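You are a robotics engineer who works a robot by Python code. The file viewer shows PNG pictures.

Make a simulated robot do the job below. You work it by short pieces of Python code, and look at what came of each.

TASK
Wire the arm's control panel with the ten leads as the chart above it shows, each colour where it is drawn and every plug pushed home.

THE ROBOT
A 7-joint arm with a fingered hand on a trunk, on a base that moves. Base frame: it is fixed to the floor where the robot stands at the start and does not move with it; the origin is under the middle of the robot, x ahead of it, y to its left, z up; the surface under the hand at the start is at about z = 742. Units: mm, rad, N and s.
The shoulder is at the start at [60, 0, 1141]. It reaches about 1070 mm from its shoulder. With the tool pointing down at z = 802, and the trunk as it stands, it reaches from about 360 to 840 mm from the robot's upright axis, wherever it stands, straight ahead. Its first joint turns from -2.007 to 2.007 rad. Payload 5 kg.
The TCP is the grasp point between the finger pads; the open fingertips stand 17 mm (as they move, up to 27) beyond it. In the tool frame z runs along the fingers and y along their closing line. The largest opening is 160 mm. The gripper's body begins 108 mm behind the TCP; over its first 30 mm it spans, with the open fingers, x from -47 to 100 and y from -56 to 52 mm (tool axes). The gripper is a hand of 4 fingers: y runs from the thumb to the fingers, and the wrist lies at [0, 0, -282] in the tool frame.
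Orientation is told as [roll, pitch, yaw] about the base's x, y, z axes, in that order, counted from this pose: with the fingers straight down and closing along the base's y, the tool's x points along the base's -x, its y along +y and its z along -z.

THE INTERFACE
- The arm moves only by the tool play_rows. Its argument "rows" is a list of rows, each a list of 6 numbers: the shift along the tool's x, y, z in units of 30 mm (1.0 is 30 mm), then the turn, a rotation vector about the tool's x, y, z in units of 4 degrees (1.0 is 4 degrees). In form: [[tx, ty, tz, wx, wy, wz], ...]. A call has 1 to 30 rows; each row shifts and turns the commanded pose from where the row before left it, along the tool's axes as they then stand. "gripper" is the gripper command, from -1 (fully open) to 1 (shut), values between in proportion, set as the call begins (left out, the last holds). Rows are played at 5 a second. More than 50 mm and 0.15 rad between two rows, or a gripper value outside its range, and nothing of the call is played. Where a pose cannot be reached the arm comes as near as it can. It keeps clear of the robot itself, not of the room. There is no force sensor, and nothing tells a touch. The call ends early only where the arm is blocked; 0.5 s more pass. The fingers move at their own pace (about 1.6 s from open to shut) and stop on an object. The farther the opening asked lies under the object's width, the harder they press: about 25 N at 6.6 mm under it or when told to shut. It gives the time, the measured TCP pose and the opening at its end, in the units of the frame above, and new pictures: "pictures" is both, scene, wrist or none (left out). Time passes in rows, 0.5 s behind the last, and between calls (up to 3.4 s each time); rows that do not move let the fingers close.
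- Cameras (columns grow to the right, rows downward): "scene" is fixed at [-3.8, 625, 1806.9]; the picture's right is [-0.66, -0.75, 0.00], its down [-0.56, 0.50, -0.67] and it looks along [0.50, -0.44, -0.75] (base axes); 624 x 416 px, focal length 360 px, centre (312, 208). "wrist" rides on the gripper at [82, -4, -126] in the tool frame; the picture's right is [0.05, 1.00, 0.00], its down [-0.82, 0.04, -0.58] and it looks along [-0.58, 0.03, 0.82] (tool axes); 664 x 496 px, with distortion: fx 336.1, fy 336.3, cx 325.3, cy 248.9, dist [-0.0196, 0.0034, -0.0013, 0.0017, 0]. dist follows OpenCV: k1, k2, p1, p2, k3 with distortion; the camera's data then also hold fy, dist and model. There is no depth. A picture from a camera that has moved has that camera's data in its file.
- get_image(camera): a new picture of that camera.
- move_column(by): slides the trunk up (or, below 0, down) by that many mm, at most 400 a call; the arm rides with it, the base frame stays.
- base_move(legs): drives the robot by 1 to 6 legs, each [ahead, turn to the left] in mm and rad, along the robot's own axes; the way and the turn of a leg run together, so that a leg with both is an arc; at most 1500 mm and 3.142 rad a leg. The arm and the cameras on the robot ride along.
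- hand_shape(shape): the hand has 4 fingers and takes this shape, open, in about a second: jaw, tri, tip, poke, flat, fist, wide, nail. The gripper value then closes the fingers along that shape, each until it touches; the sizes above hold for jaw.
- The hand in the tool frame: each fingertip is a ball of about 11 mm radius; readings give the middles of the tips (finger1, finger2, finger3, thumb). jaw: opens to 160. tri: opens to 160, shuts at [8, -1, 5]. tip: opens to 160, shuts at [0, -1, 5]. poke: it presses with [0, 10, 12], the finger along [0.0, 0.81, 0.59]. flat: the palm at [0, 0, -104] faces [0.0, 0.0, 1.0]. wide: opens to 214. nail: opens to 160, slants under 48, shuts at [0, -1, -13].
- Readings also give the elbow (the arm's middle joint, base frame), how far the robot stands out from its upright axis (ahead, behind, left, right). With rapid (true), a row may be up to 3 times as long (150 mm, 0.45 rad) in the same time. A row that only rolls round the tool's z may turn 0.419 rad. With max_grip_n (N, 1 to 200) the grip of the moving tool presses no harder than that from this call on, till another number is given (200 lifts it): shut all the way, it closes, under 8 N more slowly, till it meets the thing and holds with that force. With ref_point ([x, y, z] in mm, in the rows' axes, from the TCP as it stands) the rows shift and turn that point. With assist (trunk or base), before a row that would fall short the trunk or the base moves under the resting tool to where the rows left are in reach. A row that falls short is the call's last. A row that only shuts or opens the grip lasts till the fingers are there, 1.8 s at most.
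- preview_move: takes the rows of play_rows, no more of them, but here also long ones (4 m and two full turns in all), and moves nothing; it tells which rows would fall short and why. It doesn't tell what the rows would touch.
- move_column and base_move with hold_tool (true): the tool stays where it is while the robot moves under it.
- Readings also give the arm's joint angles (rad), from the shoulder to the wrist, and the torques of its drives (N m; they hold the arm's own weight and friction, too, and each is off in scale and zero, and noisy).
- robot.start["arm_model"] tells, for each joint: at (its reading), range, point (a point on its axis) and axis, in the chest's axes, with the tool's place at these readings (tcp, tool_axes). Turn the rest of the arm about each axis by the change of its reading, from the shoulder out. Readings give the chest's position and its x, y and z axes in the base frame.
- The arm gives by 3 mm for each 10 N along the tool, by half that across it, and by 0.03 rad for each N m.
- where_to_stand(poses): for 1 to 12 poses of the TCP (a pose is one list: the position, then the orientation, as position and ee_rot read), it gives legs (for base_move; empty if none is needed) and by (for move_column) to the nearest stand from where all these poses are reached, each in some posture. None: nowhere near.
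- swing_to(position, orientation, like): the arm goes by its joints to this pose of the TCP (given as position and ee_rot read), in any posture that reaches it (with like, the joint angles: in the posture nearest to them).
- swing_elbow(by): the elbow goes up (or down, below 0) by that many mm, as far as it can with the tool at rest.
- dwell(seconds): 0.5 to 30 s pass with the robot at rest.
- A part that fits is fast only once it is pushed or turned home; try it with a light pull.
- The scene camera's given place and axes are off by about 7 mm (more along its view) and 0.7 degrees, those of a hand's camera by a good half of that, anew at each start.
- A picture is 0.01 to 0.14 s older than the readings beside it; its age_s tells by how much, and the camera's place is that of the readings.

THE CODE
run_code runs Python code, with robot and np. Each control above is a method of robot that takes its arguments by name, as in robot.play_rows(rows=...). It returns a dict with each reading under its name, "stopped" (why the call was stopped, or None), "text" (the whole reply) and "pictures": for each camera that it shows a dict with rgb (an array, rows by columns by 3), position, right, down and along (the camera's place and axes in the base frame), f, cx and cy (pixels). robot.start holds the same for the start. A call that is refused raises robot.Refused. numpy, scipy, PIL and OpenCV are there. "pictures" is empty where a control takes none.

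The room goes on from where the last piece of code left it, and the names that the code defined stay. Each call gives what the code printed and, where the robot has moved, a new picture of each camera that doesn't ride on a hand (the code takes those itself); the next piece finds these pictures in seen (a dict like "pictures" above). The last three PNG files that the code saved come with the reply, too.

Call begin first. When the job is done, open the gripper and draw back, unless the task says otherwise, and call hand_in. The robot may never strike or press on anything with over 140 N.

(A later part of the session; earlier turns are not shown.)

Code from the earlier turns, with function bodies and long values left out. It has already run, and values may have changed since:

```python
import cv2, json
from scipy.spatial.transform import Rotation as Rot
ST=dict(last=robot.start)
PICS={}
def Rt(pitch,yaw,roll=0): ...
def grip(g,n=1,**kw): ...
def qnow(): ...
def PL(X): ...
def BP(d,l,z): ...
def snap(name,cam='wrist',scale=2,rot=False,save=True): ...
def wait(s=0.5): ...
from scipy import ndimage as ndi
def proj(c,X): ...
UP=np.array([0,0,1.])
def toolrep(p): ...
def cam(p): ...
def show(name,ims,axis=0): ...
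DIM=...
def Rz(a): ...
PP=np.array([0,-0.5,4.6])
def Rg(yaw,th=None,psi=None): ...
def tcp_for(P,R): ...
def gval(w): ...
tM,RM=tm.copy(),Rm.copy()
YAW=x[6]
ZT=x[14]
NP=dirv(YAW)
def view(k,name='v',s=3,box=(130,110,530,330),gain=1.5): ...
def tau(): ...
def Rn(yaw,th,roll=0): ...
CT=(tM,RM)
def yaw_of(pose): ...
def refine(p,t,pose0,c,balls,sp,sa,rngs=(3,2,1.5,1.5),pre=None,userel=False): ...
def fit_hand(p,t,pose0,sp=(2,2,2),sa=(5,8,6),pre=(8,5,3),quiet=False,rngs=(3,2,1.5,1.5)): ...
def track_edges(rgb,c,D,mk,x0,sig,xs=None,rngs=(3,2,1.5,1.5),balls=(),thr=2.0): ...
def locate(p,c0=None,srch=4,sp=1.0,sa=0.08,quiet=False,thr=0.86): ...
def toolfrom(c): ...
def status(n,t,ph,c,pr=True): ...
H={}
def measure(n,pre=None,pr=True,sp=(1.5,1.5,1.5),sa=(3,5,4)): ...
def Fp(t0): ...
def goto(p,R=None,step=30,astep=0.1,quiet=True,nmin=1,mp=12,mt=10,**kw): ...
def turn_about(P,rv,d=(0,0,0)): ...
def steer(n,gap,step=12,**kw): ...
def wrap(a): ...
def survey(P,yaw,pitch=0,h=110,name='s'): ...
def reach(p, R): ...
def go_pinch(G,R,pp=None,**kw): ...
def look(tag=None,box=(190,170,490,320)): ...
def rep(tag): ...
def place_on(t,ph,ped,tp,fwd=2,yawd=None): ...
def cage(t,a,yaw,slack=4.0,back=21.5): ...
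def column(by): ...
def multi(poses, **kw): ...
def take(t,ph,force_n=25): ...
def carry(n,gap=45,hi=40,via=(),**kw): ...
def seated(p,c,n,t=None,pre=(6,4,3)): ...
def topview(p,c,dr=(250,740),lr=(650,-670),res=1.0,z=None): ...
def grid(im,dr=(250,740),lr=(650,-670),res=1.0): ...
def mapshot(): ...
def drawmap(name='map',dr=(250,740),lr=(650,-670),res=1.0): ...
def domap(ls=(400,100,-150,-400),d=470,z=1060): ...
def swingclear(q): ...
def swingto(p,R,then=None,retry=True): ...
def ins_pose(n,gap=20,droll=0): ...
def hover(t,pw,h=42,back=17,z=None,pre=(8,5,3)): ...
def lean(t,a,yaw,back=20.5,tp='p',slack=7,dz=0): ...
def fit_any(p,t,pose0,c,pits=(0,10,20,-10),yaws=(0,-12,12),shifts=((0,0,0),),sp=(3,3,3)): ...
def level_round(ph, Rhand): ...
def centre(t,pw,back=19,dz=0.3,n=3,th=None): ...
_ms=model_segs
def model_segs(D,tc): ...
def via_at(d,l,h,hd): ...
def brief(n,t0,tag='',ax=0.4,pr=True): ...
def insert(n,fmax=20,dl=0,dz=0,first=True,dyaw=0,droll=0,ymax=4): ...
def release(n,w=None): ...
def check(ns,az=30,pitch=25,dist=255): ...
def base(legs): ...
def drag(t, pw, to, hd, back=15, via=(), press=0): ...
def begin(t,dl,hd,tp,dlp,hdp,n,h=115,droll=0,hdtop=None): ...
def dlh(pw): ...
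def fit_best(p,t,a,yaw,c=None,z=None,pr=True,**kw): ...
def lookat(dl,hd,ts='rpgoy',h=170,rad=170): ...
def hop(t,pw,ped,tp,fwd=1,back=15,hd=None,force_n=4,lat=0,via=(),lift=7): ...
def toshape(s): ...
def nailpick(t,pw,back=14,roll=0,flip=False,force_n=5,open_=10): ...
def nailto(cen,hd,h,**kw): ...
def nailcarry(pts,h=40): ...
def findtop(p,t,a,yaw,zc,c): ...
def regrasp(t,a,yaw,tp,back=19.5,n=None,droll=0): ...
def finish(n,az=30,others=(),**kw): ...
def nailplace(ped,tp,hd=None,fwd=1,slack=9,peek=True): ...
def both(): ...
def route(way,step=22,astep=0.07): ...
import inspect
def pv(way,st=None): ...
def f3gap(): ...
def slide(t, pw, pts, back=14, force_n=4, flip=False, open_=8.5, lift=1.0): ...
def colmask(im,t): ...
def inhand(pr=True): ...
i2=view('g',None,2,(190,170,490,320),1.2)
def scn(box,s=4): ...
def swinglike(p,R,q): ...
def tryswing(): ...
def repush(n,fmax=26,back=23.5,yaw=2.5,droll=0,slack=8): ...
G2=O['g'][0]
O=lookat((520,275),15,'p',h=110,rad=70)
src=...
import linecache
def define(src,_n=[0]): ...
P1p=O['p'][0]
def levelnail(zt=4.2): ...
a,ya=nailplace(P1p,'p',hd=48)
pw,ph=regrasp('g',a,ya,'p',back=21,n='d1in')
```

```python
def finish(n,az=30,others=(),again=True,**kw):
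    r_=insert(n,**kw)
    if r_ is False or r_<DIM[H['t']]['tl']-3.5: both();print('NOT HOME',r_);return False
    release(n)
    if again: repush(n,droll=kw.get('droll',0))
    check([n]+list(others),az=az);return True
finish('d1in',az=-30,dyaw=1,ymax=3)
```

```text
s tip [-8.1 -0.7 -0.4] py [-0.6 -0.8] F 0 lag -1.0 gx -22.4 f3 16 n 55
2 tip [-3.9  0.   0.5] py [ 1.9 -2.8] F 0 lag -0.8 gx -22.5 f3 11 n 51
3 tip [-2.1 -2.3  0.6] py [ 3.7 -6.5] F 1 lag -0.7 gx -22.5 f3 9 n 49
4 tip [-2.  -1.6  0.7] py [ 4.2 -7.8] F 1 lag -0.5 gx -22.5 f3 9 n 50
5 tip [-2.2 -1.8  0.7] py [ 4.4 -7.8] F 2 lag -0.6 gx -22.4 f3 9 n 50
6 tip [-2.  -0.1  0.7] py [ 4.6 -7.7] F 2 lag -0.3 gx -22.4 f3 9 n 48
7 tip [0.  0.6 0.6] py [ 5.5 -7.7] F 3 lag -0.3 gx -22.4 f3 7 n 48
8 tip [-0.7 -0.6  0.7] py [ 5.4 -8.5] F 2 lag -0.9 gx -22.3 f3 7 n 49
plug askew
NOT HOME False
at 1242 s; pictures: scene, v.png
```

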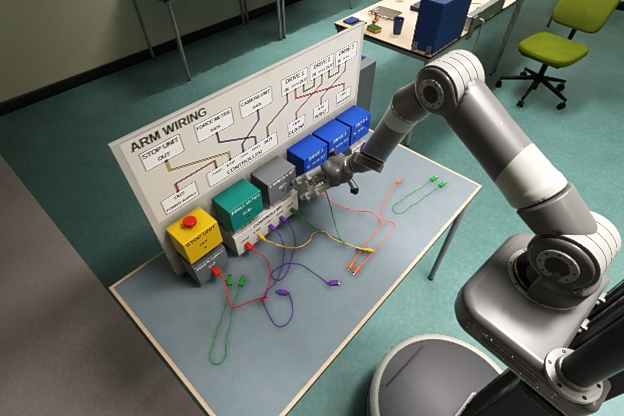

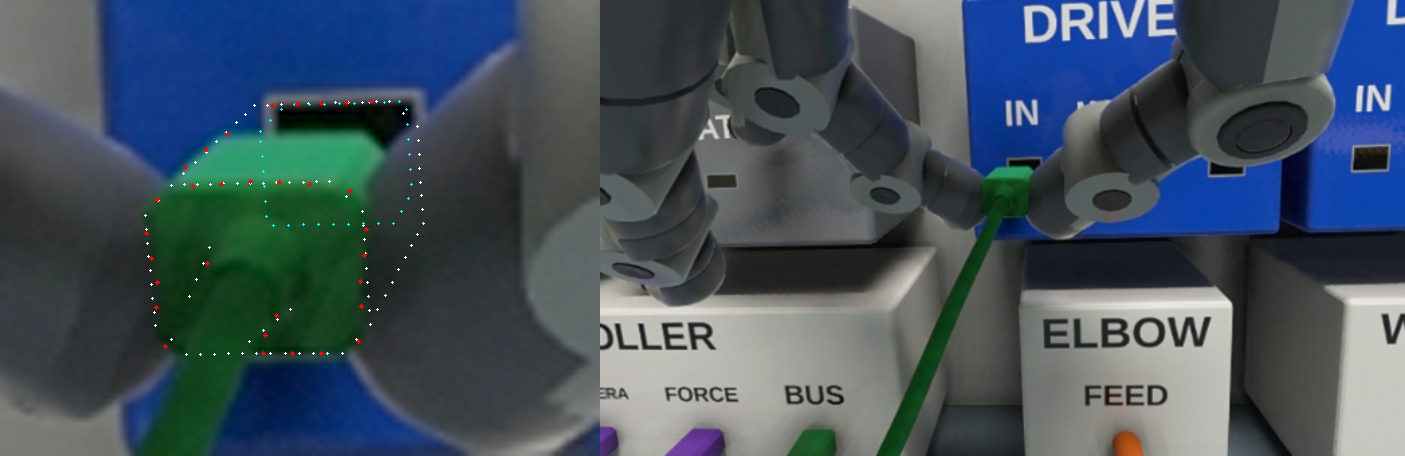

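```python
goto(ST['cmd'][0]-28*NP,mp=-25)
for t_ in DIM: DIM[t_]['t']=t_
HUE={'p':(245,305),'g':(90,160),'o':(9,38),'r':(-18,12),'y':(38,70)}
def iscol(v,t):
    h=cv2.cvtColor(np.clip(v,0,255).astype(np.uint8)[None],cv2.COLOR_RGB2HSV)[0].astype(int);a,b=HUE[t];hh=(h[:,0]*2-a)%360
    return (hh<=b-a)&(h[:,1]>55)&(h[:,2]>8)
s=inspect.getsource(track_edges)
s=s.replace("                if not pk: continue\n","                col=iscol(v,D['t']);pk=[k for k in pk if col[max(0,k-7):k-2].any() or col[k+3:k+8].any()]\n                if not pk: continue\n");define(s)
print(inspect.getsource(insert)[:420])
p=snap('g',save=False);ph0=(H['ph'][0],Rg(0).T@Rz(0));H['ph']=fit_any(p,'g',ph0,CT,pits=(0,-4,4),yaws=(0,-4,4),sp=(2,2,2));both()
```

```text
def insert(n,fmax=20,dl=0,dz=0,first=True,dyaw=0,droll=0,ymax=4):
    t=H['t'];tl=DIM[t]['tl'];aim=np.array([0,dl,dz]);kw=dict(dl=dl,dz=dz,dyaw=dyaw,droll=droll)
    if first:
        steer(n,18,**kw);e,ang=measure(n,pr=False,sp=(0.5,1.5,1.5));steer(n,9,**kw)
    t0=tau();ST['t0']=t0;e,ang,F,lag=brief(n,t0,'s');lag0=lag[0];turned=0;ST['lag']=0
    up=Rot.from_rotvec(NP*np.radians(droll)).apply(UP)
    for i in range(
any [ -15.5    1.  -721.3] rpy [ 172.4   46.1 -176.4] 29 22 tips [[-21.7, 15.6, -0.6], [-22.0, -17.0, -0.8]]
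at 1243 s; pictures: scene, v.png
```

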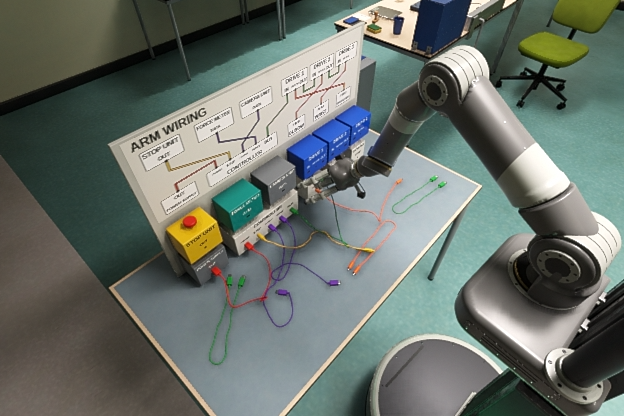

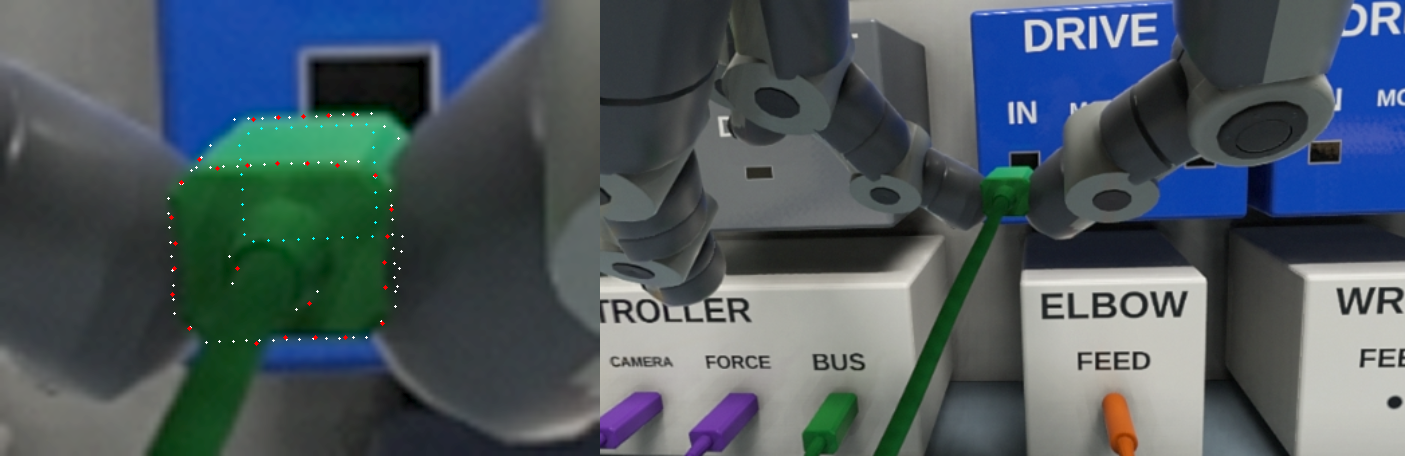

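```python
def brief(n,t0,tag='',ax=0.4,pr=True,frozen=False):
    if frozen:
        H['ph']=H['ph0'];e,ang=measure(n,pr=False,sp=(0.1,0.25,0.25),sa=(0.3,0.25,0.25))
    else:
        p=snap('g',save=False);H['ph']=fit_hand(p,H['t'],H['ph'],sp=(ax,1.5,1.5),sa=(1.5,2,1.2),quiet=True);H['c']=locate(p,quiet=True);e,ang=status(n,H['t'],H['ph'],H['c'],False)
    T=(np.array(ST['last']['fingertips'])[[1,3,2]]-H['ph'][0])@H['ph'][1]
    lag=PL(toolfrom(H['c'])[0]-ST['cmd'][0]);F=Fp(t0)
    if pr: print(tag,'tip',e.round(1),'py',ang[1:].round(1),'F %.0f'%F[0],'lag %.1f'%lag[0],'gx %.1f f3 %.0f'%(T[:2,0].mean(),f3gap()),'n',ST['nloc'])
    return e,ang,F,lag
def insert(n,fmax=20,dl=0,dz=0,first=True,dyaw=0,droll=0,ymax=4):
    t=H['t'];tl=DIM[t]['tl'];aim=np.array([0,dl,dz]);kw=dict(dl=dl,dz=dz,dyaw=dyaw,droll=droll);H['ph0']=H['ph']
    if first:
        t0=tau();H['c']=locate(snap('g',save=False),quiet=True);steer(n,18,**kw);brief(n,t0,pr=False,frozen=True);steer(n,9,**kw)
    t0=tau();ST['t0']=t0;e,ang,F,lag=brief(n,t0,'s',frozen=True);lag0=lag[0];turned=0;ST['lag']=0;free=True
    up=Rot.from_rotvec(NP*np.radians(droll)).apply(UP)
    for i in range(50):
        rv=np.zeros(3)
        if e[0]<0.5:
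            err=(e-aim)*[0,1,1];far=np.linalg.norm(err)
            d=-0.55*err+[2.0 if (e[0]<-4.5 or far<0.7) else 0,0,0]
            if e[0]>-4.5 and far>=0.7 and i>12: d[0]=1.0
        else:
            d=np.array([2.2 if tl<20 or e[0]<5 or e[0]>tl-7 else 4,0,0])
            if e[0]>3 and f3gap()<min(7,tl-e[0]+1.5) and turned<ymax: rv=up*1.0;turned+=1
        Q=Rot.from_rotvec(np.radians(rv)).as_matrix();tc,Rc=ST['cmd'];P=tc+Rc@PP
        goto(P+Q@(tc-P)+BP(*d),Q@Rc,mp=-25);free=free and Fp(t0)[0]>-3.5 and e[0]<0.5
        e,ang,F,lag=brief(n,t0,i,ax=0.3 if F[0]>-4 else 0.8,pr=e[0]>-2.5,frozen=free);ST['lag']=lag[0]-lag0
        if e[0]<2.0 and (F[0]<-9 or ST['lag']<-4.5): print('JAM at the mouth');goto(ST['cmd'][0]+BP(ST['lag']-5,0,0),mp=-25);return False
        if F[0]<-fmax or ST['lag']<-11: break
        if abs(ang[1])>7 or abs(ang[2])>8: print('plug askew');return False
    return e[0]
finish('d1in',az=-30,dyaw=1,ymax=3)
```

```text
s tip [-8.8 -0.7 -0.3] py [-0.4  0.9] F 0 lag -1.1 gx -21.9 f3 17 n 55
8 tip [-0.4 -0.1  0.6] py [0.  0.9] F -0 lag -0.6 gx -21.9 f3 9 n 51
9 tip [ 0.4 -0.3  0.4] py [0.2 0.9] F -3 lag -1.8 gx -21.9 f3 8 n 50
10 tip [ 0.8 -1.3  0.8] py [ 2.2 -0.7] F -6 lag -3.5 gx -21.9 f3 7 n 49
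11 tip [ 0.7 -2.   1. ] py [ 3.3 -2.5] F -10 lag -5.4 gx -21.7 f3 7 n 48
JAM at the mouth
NOT HOME False
at 1252 s; pictures: scene, v.png
```

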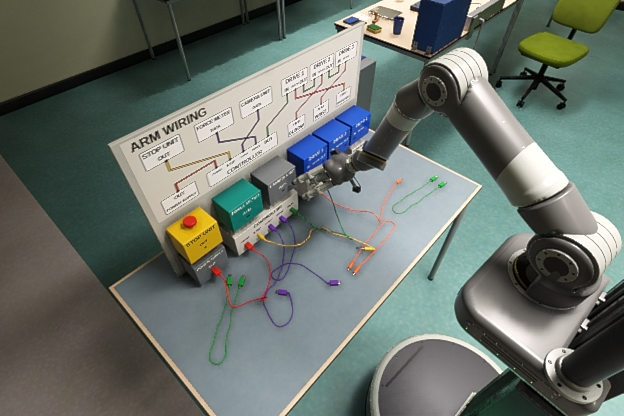

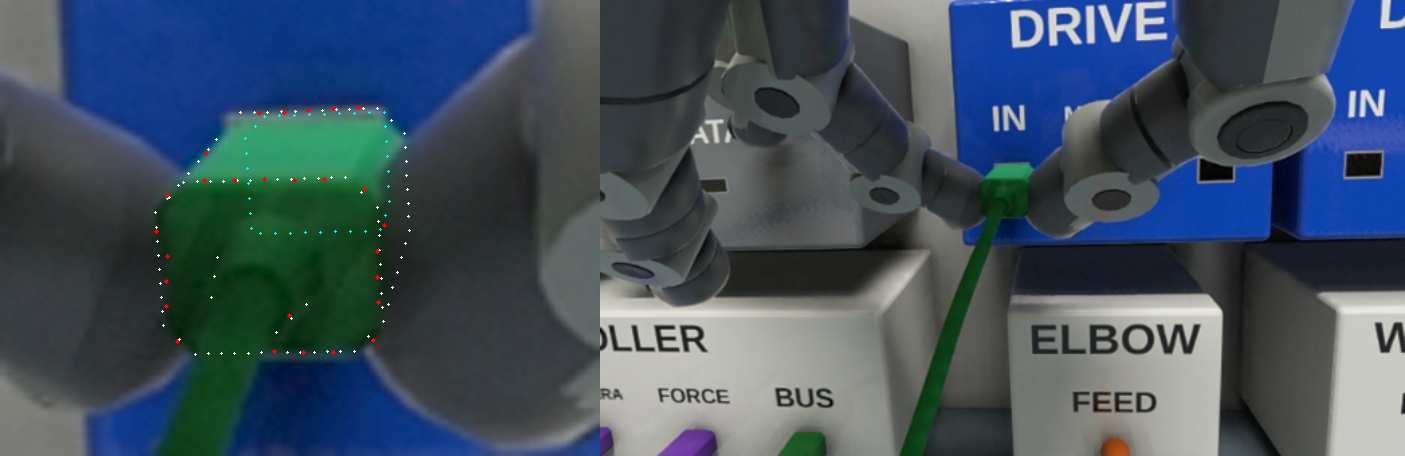

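```python
goto(ST['cmd'][0]-14*NP-14*UP,mp=-25)
def fine(p,t,ph,pr=True,c=None):
    c=CT if c is None else c;tp_,Rp=toolfrom(c);T=tp_+np.array(p['tips'])@Rp.T;D=DIM[t];cen=np.array([-D['L'],0,0]);out=[]
    for ya in(0,-2.5,2.5,-5,5):
      for dx in(0,2,-2):
        Rr=ph[1]@Rz(ya);r=ph[0]+ph[1]@cen;ray_=(r-c[0])/np.linalg.norm(r-c[0]);q=(r+dx*ray_-Rr@cen,Rr)
        try: pose,x,info=refine(p,t,q,c,[(T[1],11.3),(T[3],13.3)],(2,1.5,1.5),(3,4,4),rngs=(2.5,2,1.5,1.5))
        except Exception: continue
        out.append((info['nin']-0.25*info['n']-0.02*info['cost'],pose,info,ST['ov'],ya,dx))
    out.sort(key=lambda o:-o[0])
    if pr:
        for s,pose,info,_,ya,dx in out[:pr if pr is not True else 1]: print('fine %.1f'%s,info['n'],info['nin'],(ya,dx),'dyaw %.1f'%np.degrees(np.arcsin((ph[1].T@pose[1])[1,0])),'tip shift',((pose[0]+D['tl']*pose[1][:,0]-ph[0]-D['tl']*ph[1][:,0])@ph[1]).round(1),'tips',((T[[1,3]]-pose[0])@pose[1]).round(1).tolist())
    ST['ov']=out[0][3];return out[0][1]
p=snap('g',save=False);ph=fine(p,'g',H['ph0'],pr=8);both()
```

```text
fine 11.8 24 18 (-2.5, 2) dyaw -0.7 tip shift [ 2.7  0.2 -0.1] tips [[-24.6, 14.9, -0.7], [-24.5, -17.6, -0.0]]
fine 11.8 24 18 (-5, 2) dyaw -0.8 tip shift [ 2.7  0.1 -0.1] tips [[-24.6, 14.9, -0.7], [-24.5, -17.6, -0.0]]
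fine 11.7 28 19 (-5, 0) dyaw -0.9 tip shift [ 2.2  0.1 -0. ] tips [[-24.1, 14.9, -0.8], [-23.9, -17.6, -0.1]]
fine 11.5 25 18 (-5, -2) dyaw -1.0 tip shift [ 1.7 -0.1  0. ] tips [[-23.6, 15.0, -0.8], [-23.4, -17.5, -0.3]]
fine 11.1 23 17 (2.5, 2) dyaw -0.5 tip shift [ 2.8  0.3 -0.1] tips [[-24.6, 14.9, -0.7], [-24.6, -17.6, 0.0]]
fine 11.1 23 17 (0, 0) dyaw -0.6 tip shift [ 2.1  0.2 -0. ] tips [[-24.0, 15.0, -0.7], [-24.0, -17.6, -0.2]]
fine 11.1 23 17 (2.5, 0) dyaw -0.5 tip shift [ 2.1  0.2 -0. ] tips [[-24.0, 15.0, -0.7], [-24.0, -17.6, -0.2]]
fine 10.7 28 18 (0, -2) dyaw 0.3 tip shift [0.2 0.4 0.2] tips [[-21.8, 15.4, -0.9], [-22.4, -17.2, -0.7]]
at 1253 s; pictures: scene, v.png
```

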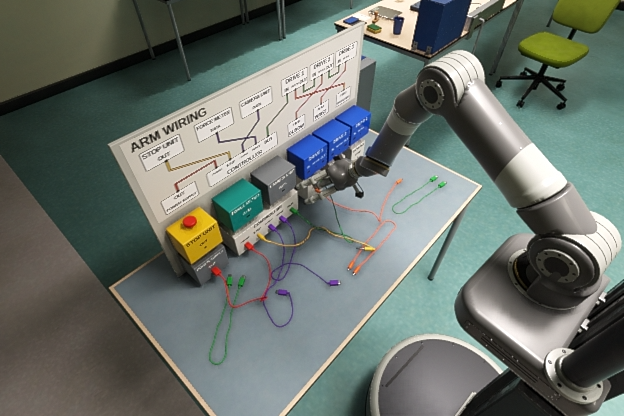

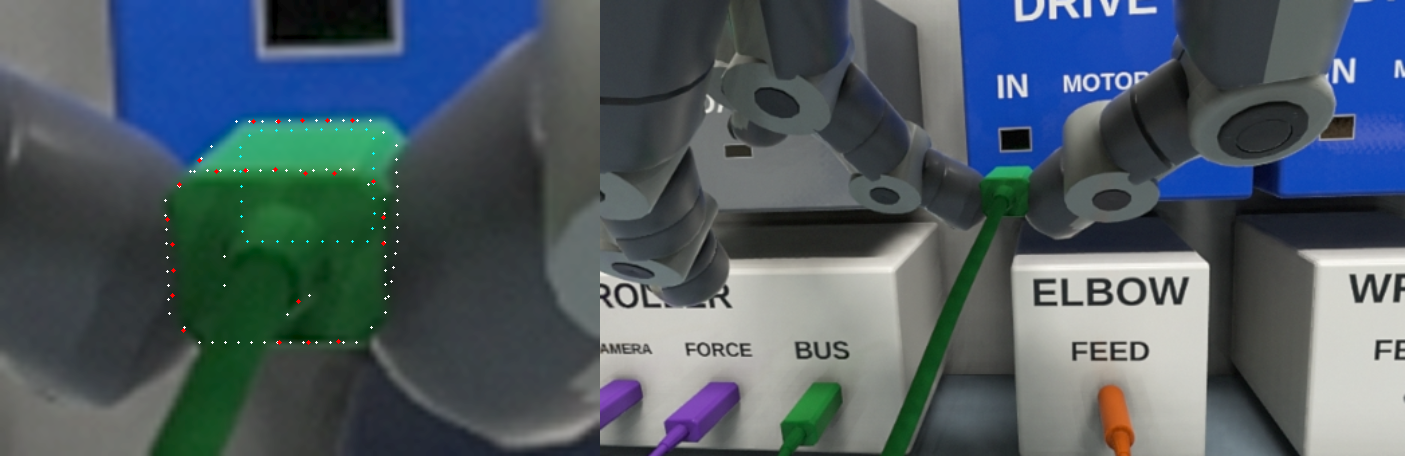

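```python
s=inspect.getsource(_ms).replace('def model_segs','def _ms').replace("if fv or vis[k]>0.03: segs","if fv or vis[k]>(-0.03 if rv else 0.03): segs");define(s)
s=inspect.getsource(track_edges).replace("m=max(1,int(round(ln/5)))","m=max(1,int(round(ln/(5 if ln>18 else 2.6))))").replace("rb*rb-(np","min(rb,12.3)**2-(np");define(s)
ph=fine(p,'g',H['ph0'],pr=8);both()
```

```text
fine 16.5 44 28 (0, 2) dyaw -1.8 tip shift [-0.2 -1.   0.2] tips [[-22.0, 15.5, -1.0], [-21.3, -17.1, -0.8]]
fine 16.5 44 28 (2.5, 2) dyaw -1.8 tip shift [-0.3 -1.   0.2] tips [[-21.9, 15.5, -1.0], [-21.2, -17.0, -0.8]]
fine 16.0 42 27 (5, 2) dyaw -1.5 tip shift [-0.3 -0.8  0.2] tips [[-21.8, 15.5, -1.2], [-21.3, -17.1, -0.5]]
fine 15.5 44 27 (-2.5, 0) dyaw -1.8 tip shift [-1.  -1.1  0.3] tips [[-21.2, 15.6, -1.1], [-20.6, -16.9, -0.9]]
fine 15.5 44 27 (0, 0) dyaw -1.8 tip shift [-0.9 -1.1  0.3] tips [[-21.2, 15.6, -1.1], [-20.6, -16.9, -0.9]]
fine 14.5 44 26 (-2.5, -2) dyaw -1.7 tip shift [-1.4 -1.1  0.4] tips [[-20.7, 15.7, -1.2], [-20.1, -16.8, -1.0]]
fine 14.5 44 26 (0, -2) dyaw -1.8 tip shift [-1.4 -1.1  0.4] tips [[-20.8, 15.7, -1.2], [-20.1, -16.9, -1.0]]
fine 14.5 44 26 (-5, -2) dyaw -1.8 tip shift [-1.4 -1.2  0.4] tips [[-20.8, 15.7, -1.2], [-20.1, -16.9, -1.0]]
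at 1253 s; pictures: v.png
```

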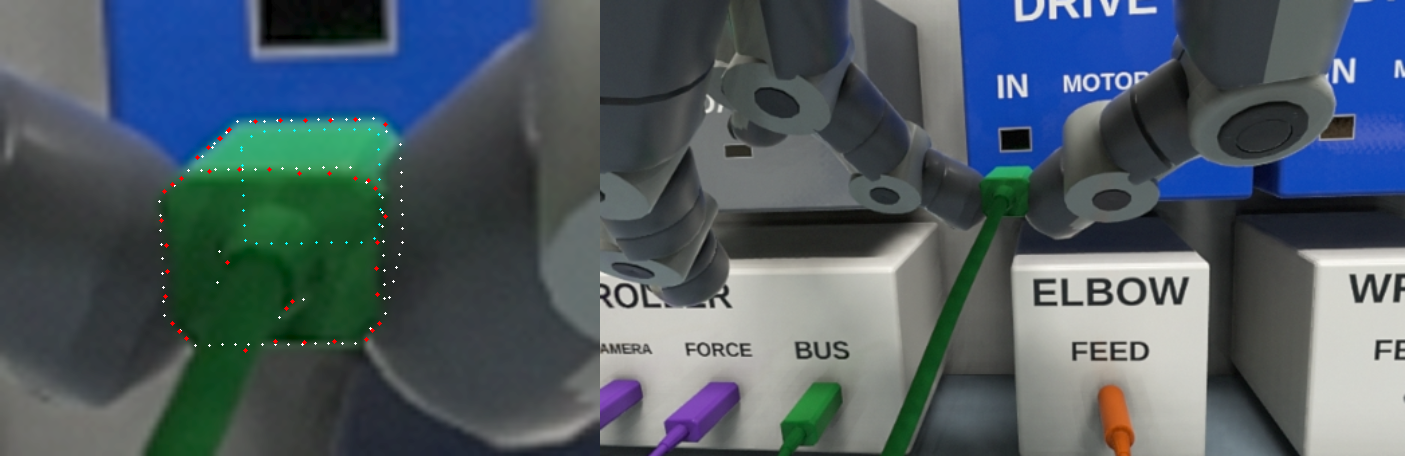

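```python
H['ph']=ph;finish('d1in',az=-30,dyaw=0.5,ymax=3)
```

```text
s tip [-8.5 -1.4 -0.3] py [-0.2  0.6] F 0 lag -0.1 gx -21.7 f3 19 n 55
4 tip [-1.3 -0.7  0.5] py [0.4 0.3] F 0 lag -1.0 gx -21.7 f3 12 n 51
5 tip [-1.3 -0.7  0.5] py [0.5 0.3] F -0 lag -1.0 gx -21.7 f3 12 n 51
6 tip [-1.   0.7  0.5] py [0.4 0.3] F -0 lag -0.7 gx -21.7 f3 11 n 51
7 tip [-1.2  0.6  0.3] py [0.4 0.3] F -1 lag -0.8 gx -21.7 f3 11 n 51
8 tip [-0.5  0.1 -0.3] py [-0.   0.6] F -2 lag -0.1 gx -21.7 f3 11 n 50
9 tip [ 0.2 -0.3 -0.9] py [-0.3  0.7] F -1 lag -1.4 gx -21.7 f3 10 n 51
10 tip [ 0.2 -0.3 -0.8] py [-0.3  0.7] F -1 lag -1.4 gx -21.7 f3 10 n 51
11 tip [0.1 0.5 0.8] py [-0.   0.5] F -0 lag -1.5 gx -21.7 f3 10 n 51
12 tip [ 0.8 -0.3  0.5] py [-0.   0.6] F -1 lag -0.8 gx -21.7 f3 9 n 51
13 tip [2.3 0.3 0.3] py [0.1 1. ] F -3 lag -1.5 gx -21.6 f3 8 n 48
14 tip [4.2 0.4 0.2] py [0.5 1.4] F -3 lag -1.8 gx -21.6 f3 6 n 47
15 tip [6.1 0.8 0.3] py [-0.7  2. ] F -4 lag -1.8 gx -21.4 f3 5 n 46
16 tip [6.5 0.7 0.2] py [0.1 2.9] F -5 lag -3.5 gx -21.3 f3 6 n 47
17 tip [7.  0.5 0.2] py [1.  4.2] F -8 lag -4.3 gx -20.6 f3 6 n 46
18 tip [7.4 0.5 0.2] py [0.3 4. ] F -10 lag -5.6 gx -20.1 f3 5 n 45
19 tip [10.   0.5  0.3] py [1.1 3.6] F -9 lag -5.2 gx -20.1 f3 3 n 43
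20 tip [11.5  0.4  0.3] py [1.6 3.4] F -11 lag -5.7 gx -19.9 f3 1 n 44
21 tip [11.4  0.4  0.3] py [1.  3.1] F -17 lag -7.7 gx -19.6 f3 1 n 44
22 tip [11.5  0.4  0.2] py [1.  2.7] F -21 lag -9.3 gx -19.4 f3 0 n 44
d1in op 14.0 push (N,mm) [(2, 0.3), (7, 0.4), (12, 0.6), (16, 1.0), (18, 1.3), (21, 1.7), (24, 2.0), (28, 2.4)] f3 3
d1in seated d [-0.7 -0.1  0.1 -0.3 -1.8  0.6] sd 0.3 45 41
at 1288 s; pictures: scene, rp.png, v.png
```

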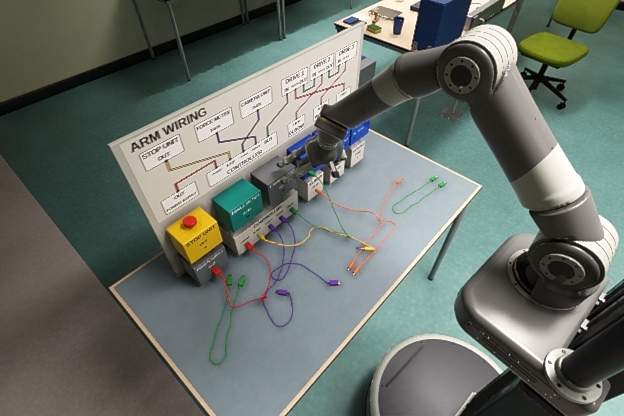

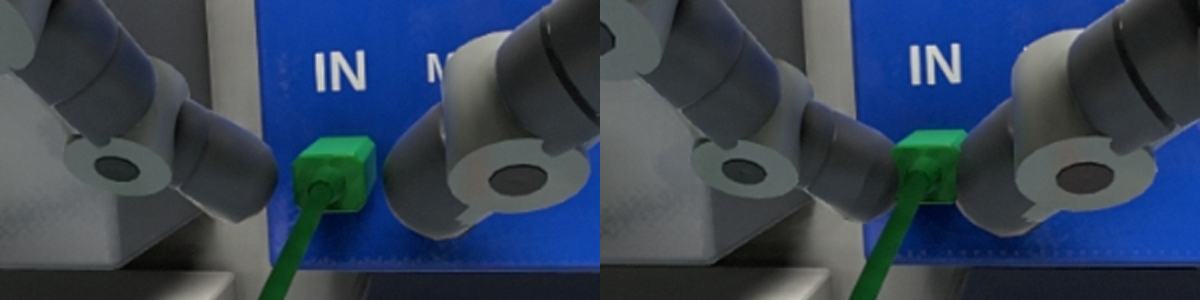

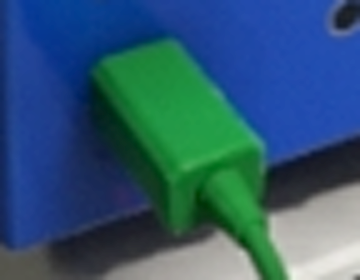

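```python
domap()
```

```text
swung [ 0.6   0.87  0.05  1.18 -0.61  1.61 -2.32] cost 2.7
at 1307 s; pictures: scene, map.png
```

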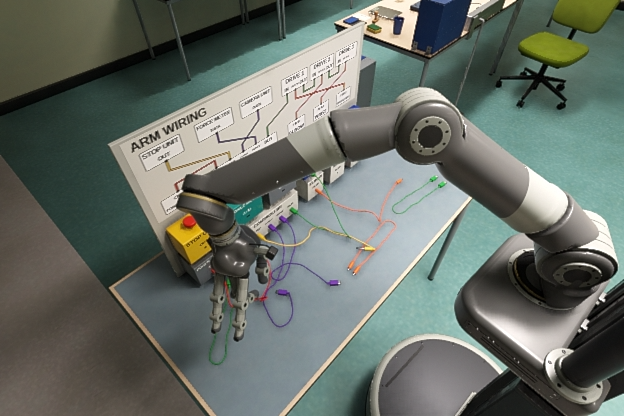

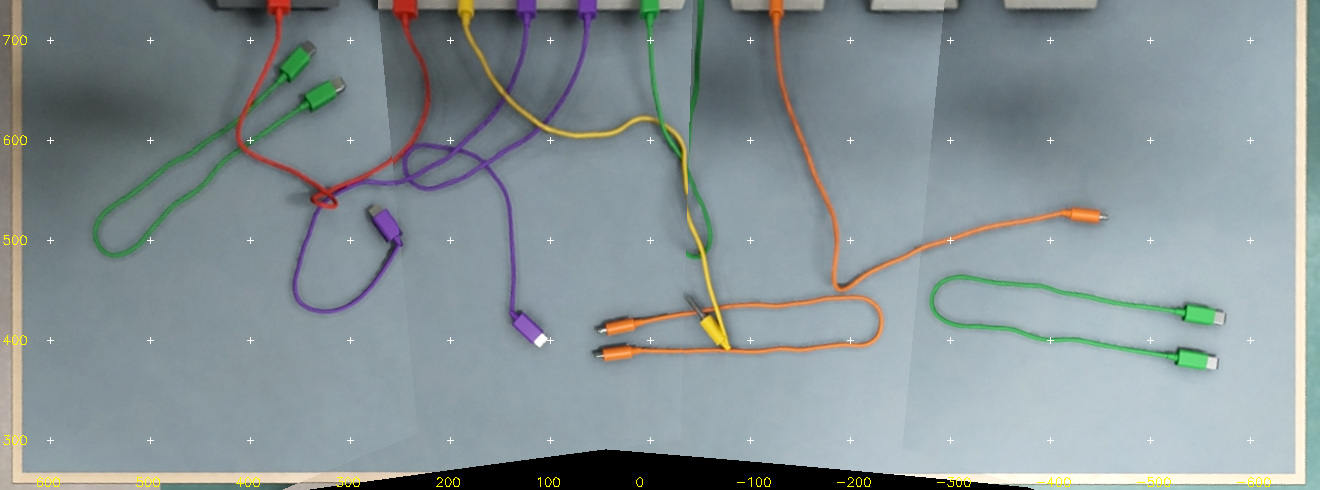

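```python
O=lookat((500,-40),20,'yo',h=170,rad=130)
```

```text
plug y [388.1 -73.9   6.5] hd -166.5 n 20 15
plug o [384.8  49.4   5.5] hd 97.1 n 27 23
plug o [410.   46.4   5.5] hd 102.5 n 25 23
at 1313 s; pictures: scene, s.png
```

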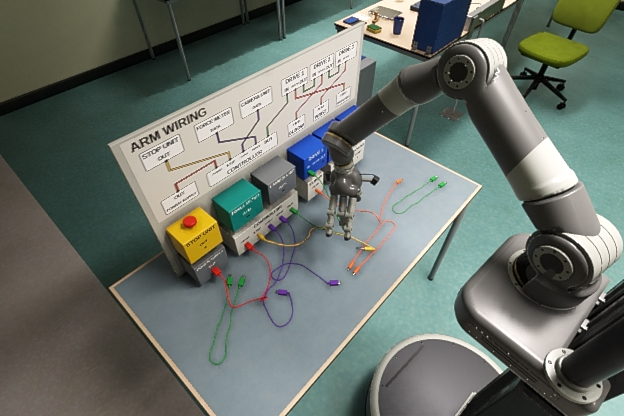

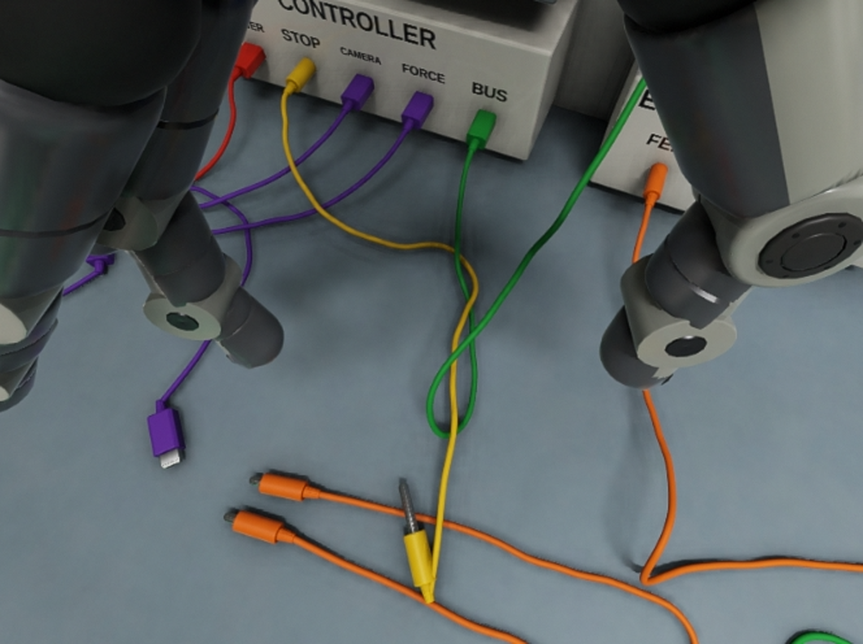

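```python
def zoom(p,P,hw=70,hh=90,s=4.5,gain=1.5):
    u=proj(cam(p),P).astype(int);u=np.clip(u,[hw,hh],[663-hw,495-hh]);im=p['rgb'][u[1]-hh:u[1]+hh,u[0]-hw:u[0]+hw][::-1,::-1]
    im=cv2.resize(np.ascontiguousarray(im),None,fx=s,fy=s,interpolation=cv2.INTER_CUBIC);return (255*np.clip(im/255*gain,0,1)**0.8).astype(np.uint8)
P=BP(545,-30,ZT+15);i0=zoom(PICS['s'],P)
reach(*survey(BP(545,-30,ZT),YAW-80,15,130));wait();p=snap('s',save=False);i1=zoom(p,P,110,90)
show('v',[i0,i1],1)
```

```text
at 1317 s; pictures: scene, v.png
```

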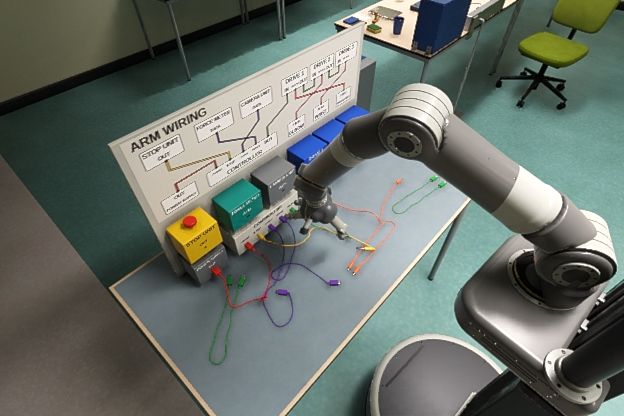

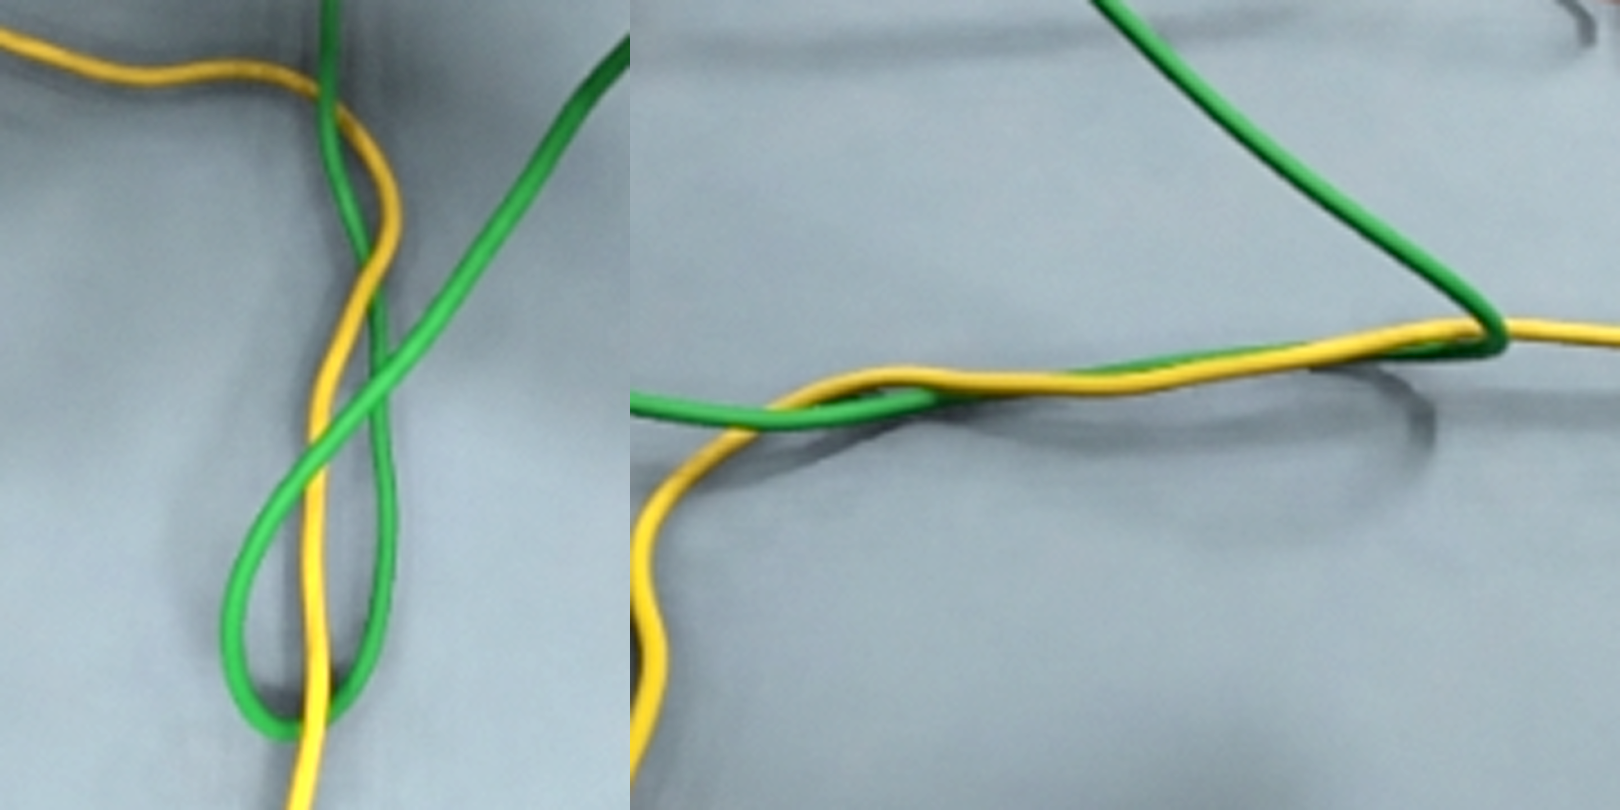

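```python
PICS['B']=PICS['s']
def cable3d(ps,t,P,dirn,rad=35,zr=(0,70)):
    # cross-section of a cable through P, across the horizontal direction dirn
    n=np.cross(UP,dirn);a,z=np.meshgrid(np.arange(-rad,rad,0.5),np.arange(*zr,0.5));X=np.r_[P[:2],ZT]+a[...,None]*n+z[...,None]*UP;S=1
    for p in ps:
        m=ndi.gaussian_filter(colmask(p['rgb'],t).astype(np.float32),2.0);uv=proj(cam(p),X.reshape(-1,3));S=S*ndi.map_coordinates(m,[uv[:,1],uv[:,0]],order=1).reshape(a.shape)
    k=np.unravel_index(S.argmax(),S.shape);return X[k],S.max()
reach(*survey(BP(450,-62,ZT),YAW+0,0,90));wait();p=snap('A',rot=True,scale=1.3)
for d in(410,425,440,455,470,485):
    X,s=cable3d([PICS['A'],PICS['B']],'y',BP(d,-65,0),NP);print((PL(X)-[0,0,ZT]).round(1),round(s,2))
```

```text
[410.  -64.    9.5] 1.0
[425.  -59.5  10.5] 0.24
[440.  -66.5  19. ] 0.62
[455. -62.  21.] 0.62
[470.  -59.5  21. ] 0.64
[485.  -56.5  21. ] 0.66
at 1321 s; pictures: scene, A.png
```

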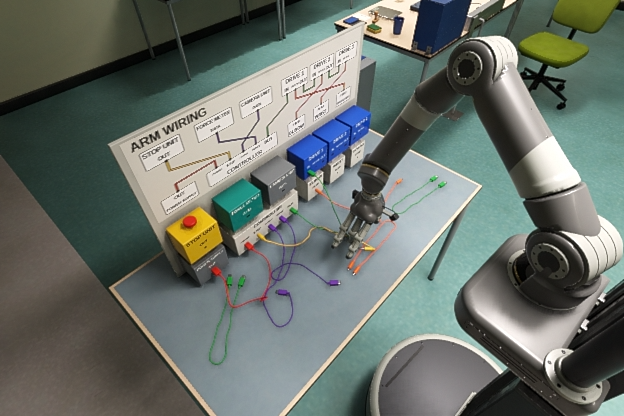

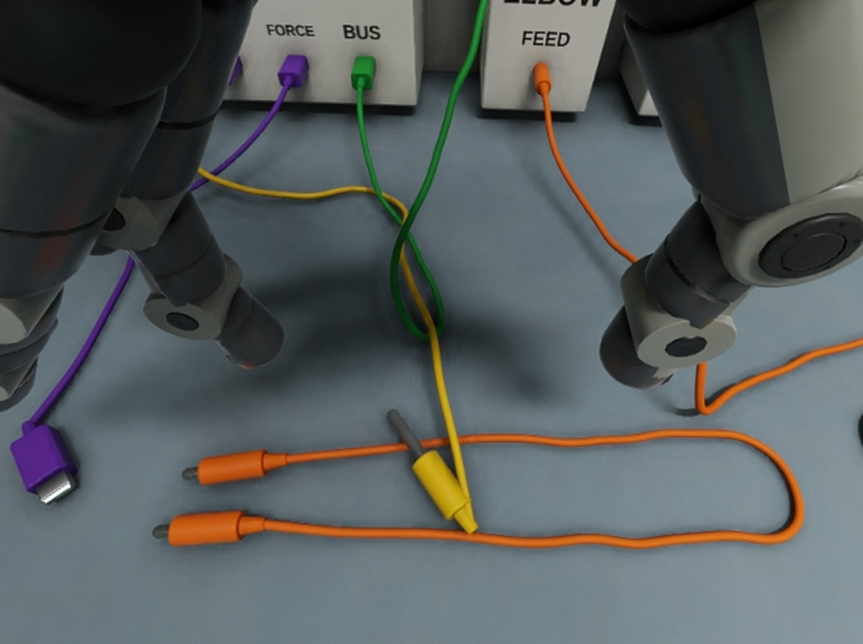

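```python
toshape('tip');grip(gval(20),max_grip_n=200);R=Rt(0,YAW+12);G=BP(453,-62.5,ZT+21)
go_pinch(G+[0,0,40],R);p=snap('g',save=False);bias=toolrep(p)[0]-p['cmd'][0];go_pinch(G-0.6*bias,R,step=10);i0=look()
grip(1,max_grip_n=12);i1=look();print(ST['last']['opening'])
go_pinch(BP(425,-50,ZT+125),R,step=14);i2=look();print(ST['last']['opening']);show('v',[i0,i1,i2],1);view('g','v2',1.3,(0,0,664,496),1.2)
```

```text
Traceback (most recent call last):
  File "code177", line 2, in <module>
    go_pinch(G+[0,0,40],R);p=snap('g',save=False);bias=toolrep(p)[0]-p['cmd'][0];go_pinch(G-0.6*bias,R,step=10);i0=look()
                                                                                 ~~~~~~~~^^^^^^^^^^^^^^^^^^^^^^
  File "code67", line 2, in go_pinch
    def go_pinch(G,R,pp=None,**kw): return goto(np.array(G)-R@(PP if pp is None else pp),R,**kw)
                                           ~~~~^^^^^^^^^^^^^^^^^^^^^^^^^^^^^^^^^^^^^^^^^^^^^^^^^
  File "code64", line 25, in goto
    checkpath(p0,Ra,p,R,mp,mt)
    ~~~~~~~~~^^^^^^^^^^^^^^^^^
  File "code64", line 21, in checkpath
    raise Exception('CLEARANCE panel %.1f (pt %d) table %.1f (pt %d)'%(cs[:,0].min(),cs[cs[:,0].argmin(),2],cs[:,1].min(),cs[cs[:,1].argmin(),3]))
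Exception: CLEARANCE panel 213.3 (pt 15) table 9.7 (pt 2)
at 1325 s; pictures: scene
```

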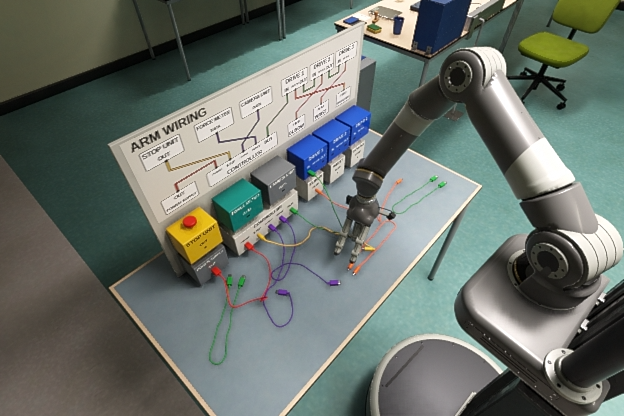

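```python
R=Rn(YAW+12,0,7);go_pinch(G-0.6*bias,R,step=10,mt=3);i0=look()
grip(1,max_grip_n=12);i1=look();print(ST['last']['opening'])
go_pinch(BP(425,-50,ZT+125),R,step=14,mt=3);i2=look();print(ST['last']['opening']);show('v',[i0,i1,i2],1);view('g','v2',1.3,(0,0,664,496),1.2)
```

```text
0.2
0.2
at 1330 s; pictures: scene, v.png, v2.png
```

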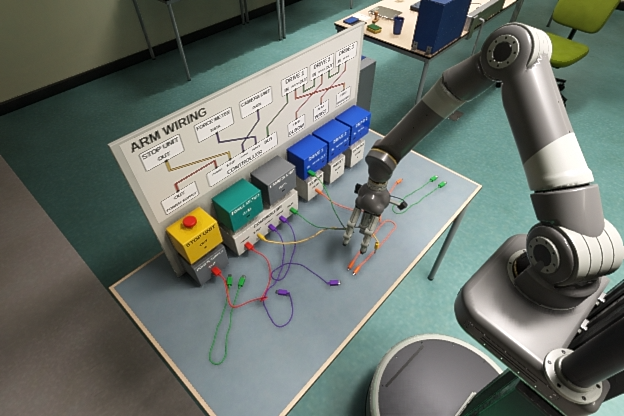

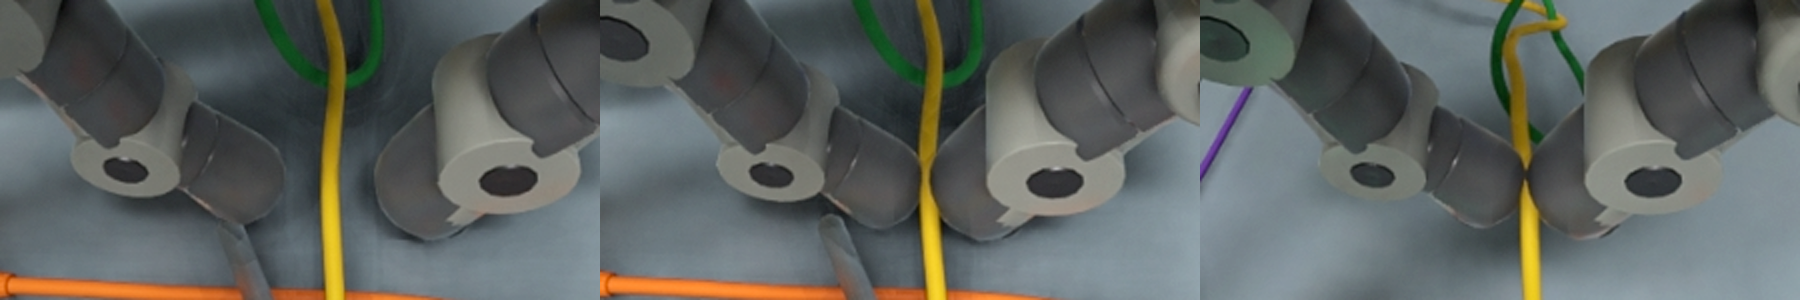

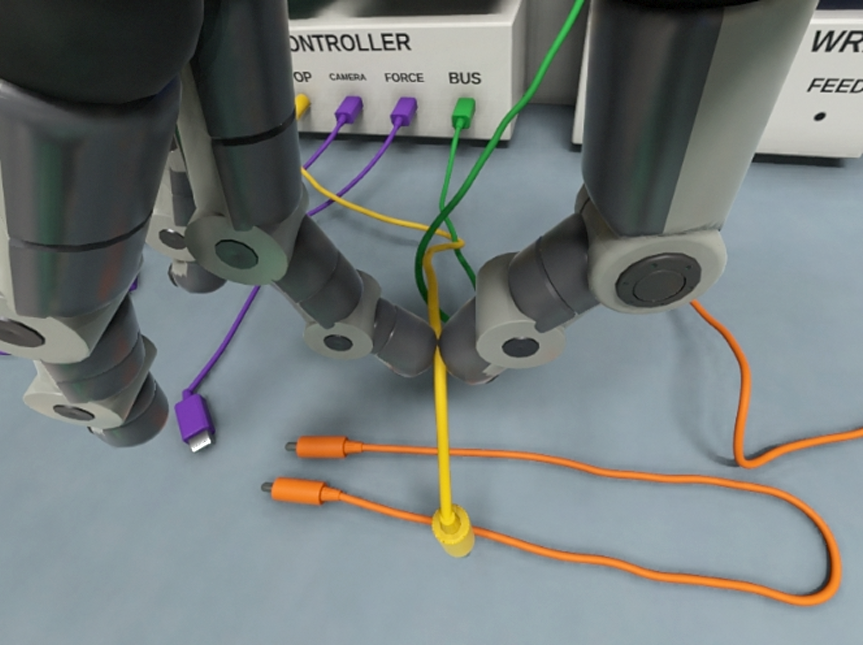

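```python
def pinchpose(d,l,h,hd,roll=0): R=Rn(YAW+hd,0,roll);return tcp_for(BP(d,l,ZT+h),R),R
way=[pinchpose(320,-20,125,10,3),pinchpose(285,80,120,0),pinchpose(270,200,115,-15),pinchpose(290,340,115,-30)]
print(pv(way).split('\n')[0]);ims=[]
for w in way:
    route([w],step=14);ims.append(scn((230,190,380,330),3));print(qnow(),ST['last']['opening'])
show('v',ims,1);view('g' if snap('g',save=False) else 0,'v2',1.3,(0,0,664,496),1.2)
```

```text
every row is in reach
[ 0.27  0.68  0.27  2.33 -0.7   0.23 -1.32] 0.2
[-0.27  0.66  0.06  2.41 -0.52  0.09 -0.88] 0.2
[-0.62  0.69  0.04  2.32 -0.28  0.15 -0.55] 0.2
[-0.88  0.79  0.    2.   -0.11  0.39 -0.35] 0.2
at 1343 s; pictures: scene, v.png, v2.png
```

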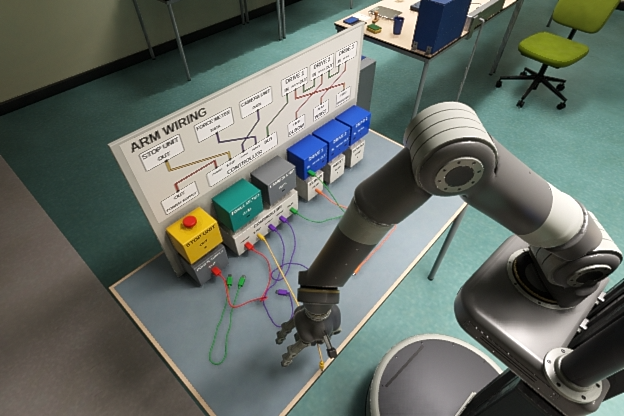

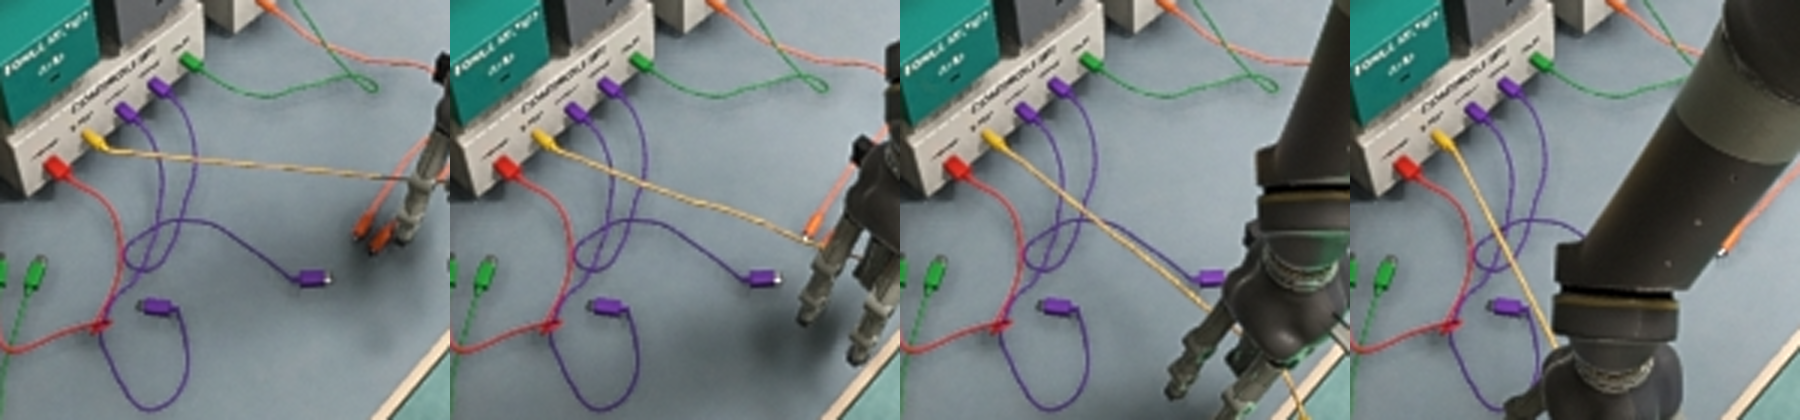

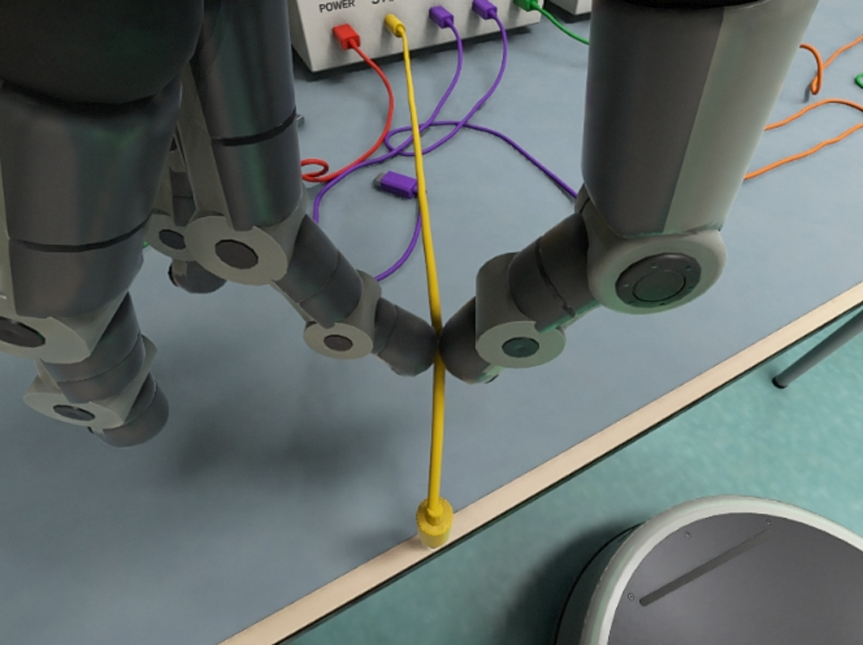

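```python
route([pinchpose(350,400,118,-60),pinchpose(355,400,100,-70)],step=12);i0=view('g' if snap('g',save=False) else 0,None,1,(80,100,580,496),1.2)
for w in[pinchpose(360,378,78,-75),pinchpose(365,350,45,-78),pinchpose(368,335,16,-78,3)]: goto(*w,step=8,mt=0)
i1=view('g' if snap('g',save=False) else 0,None,1,(80,100,580,496),1.2);grip(gval(22),max_grip_n=200);goto(ST['cmd'][0]+[0,0,50],mt=0)
show('v',[i0,i1],1);O=lookat((350,420),-50,'y',h=120,rad=100)
```

```text
plug y [325.7 417.9   7.2] hd 136.0 n 28 19
at 1358 s; pictures: scene, v.png, s.png
```

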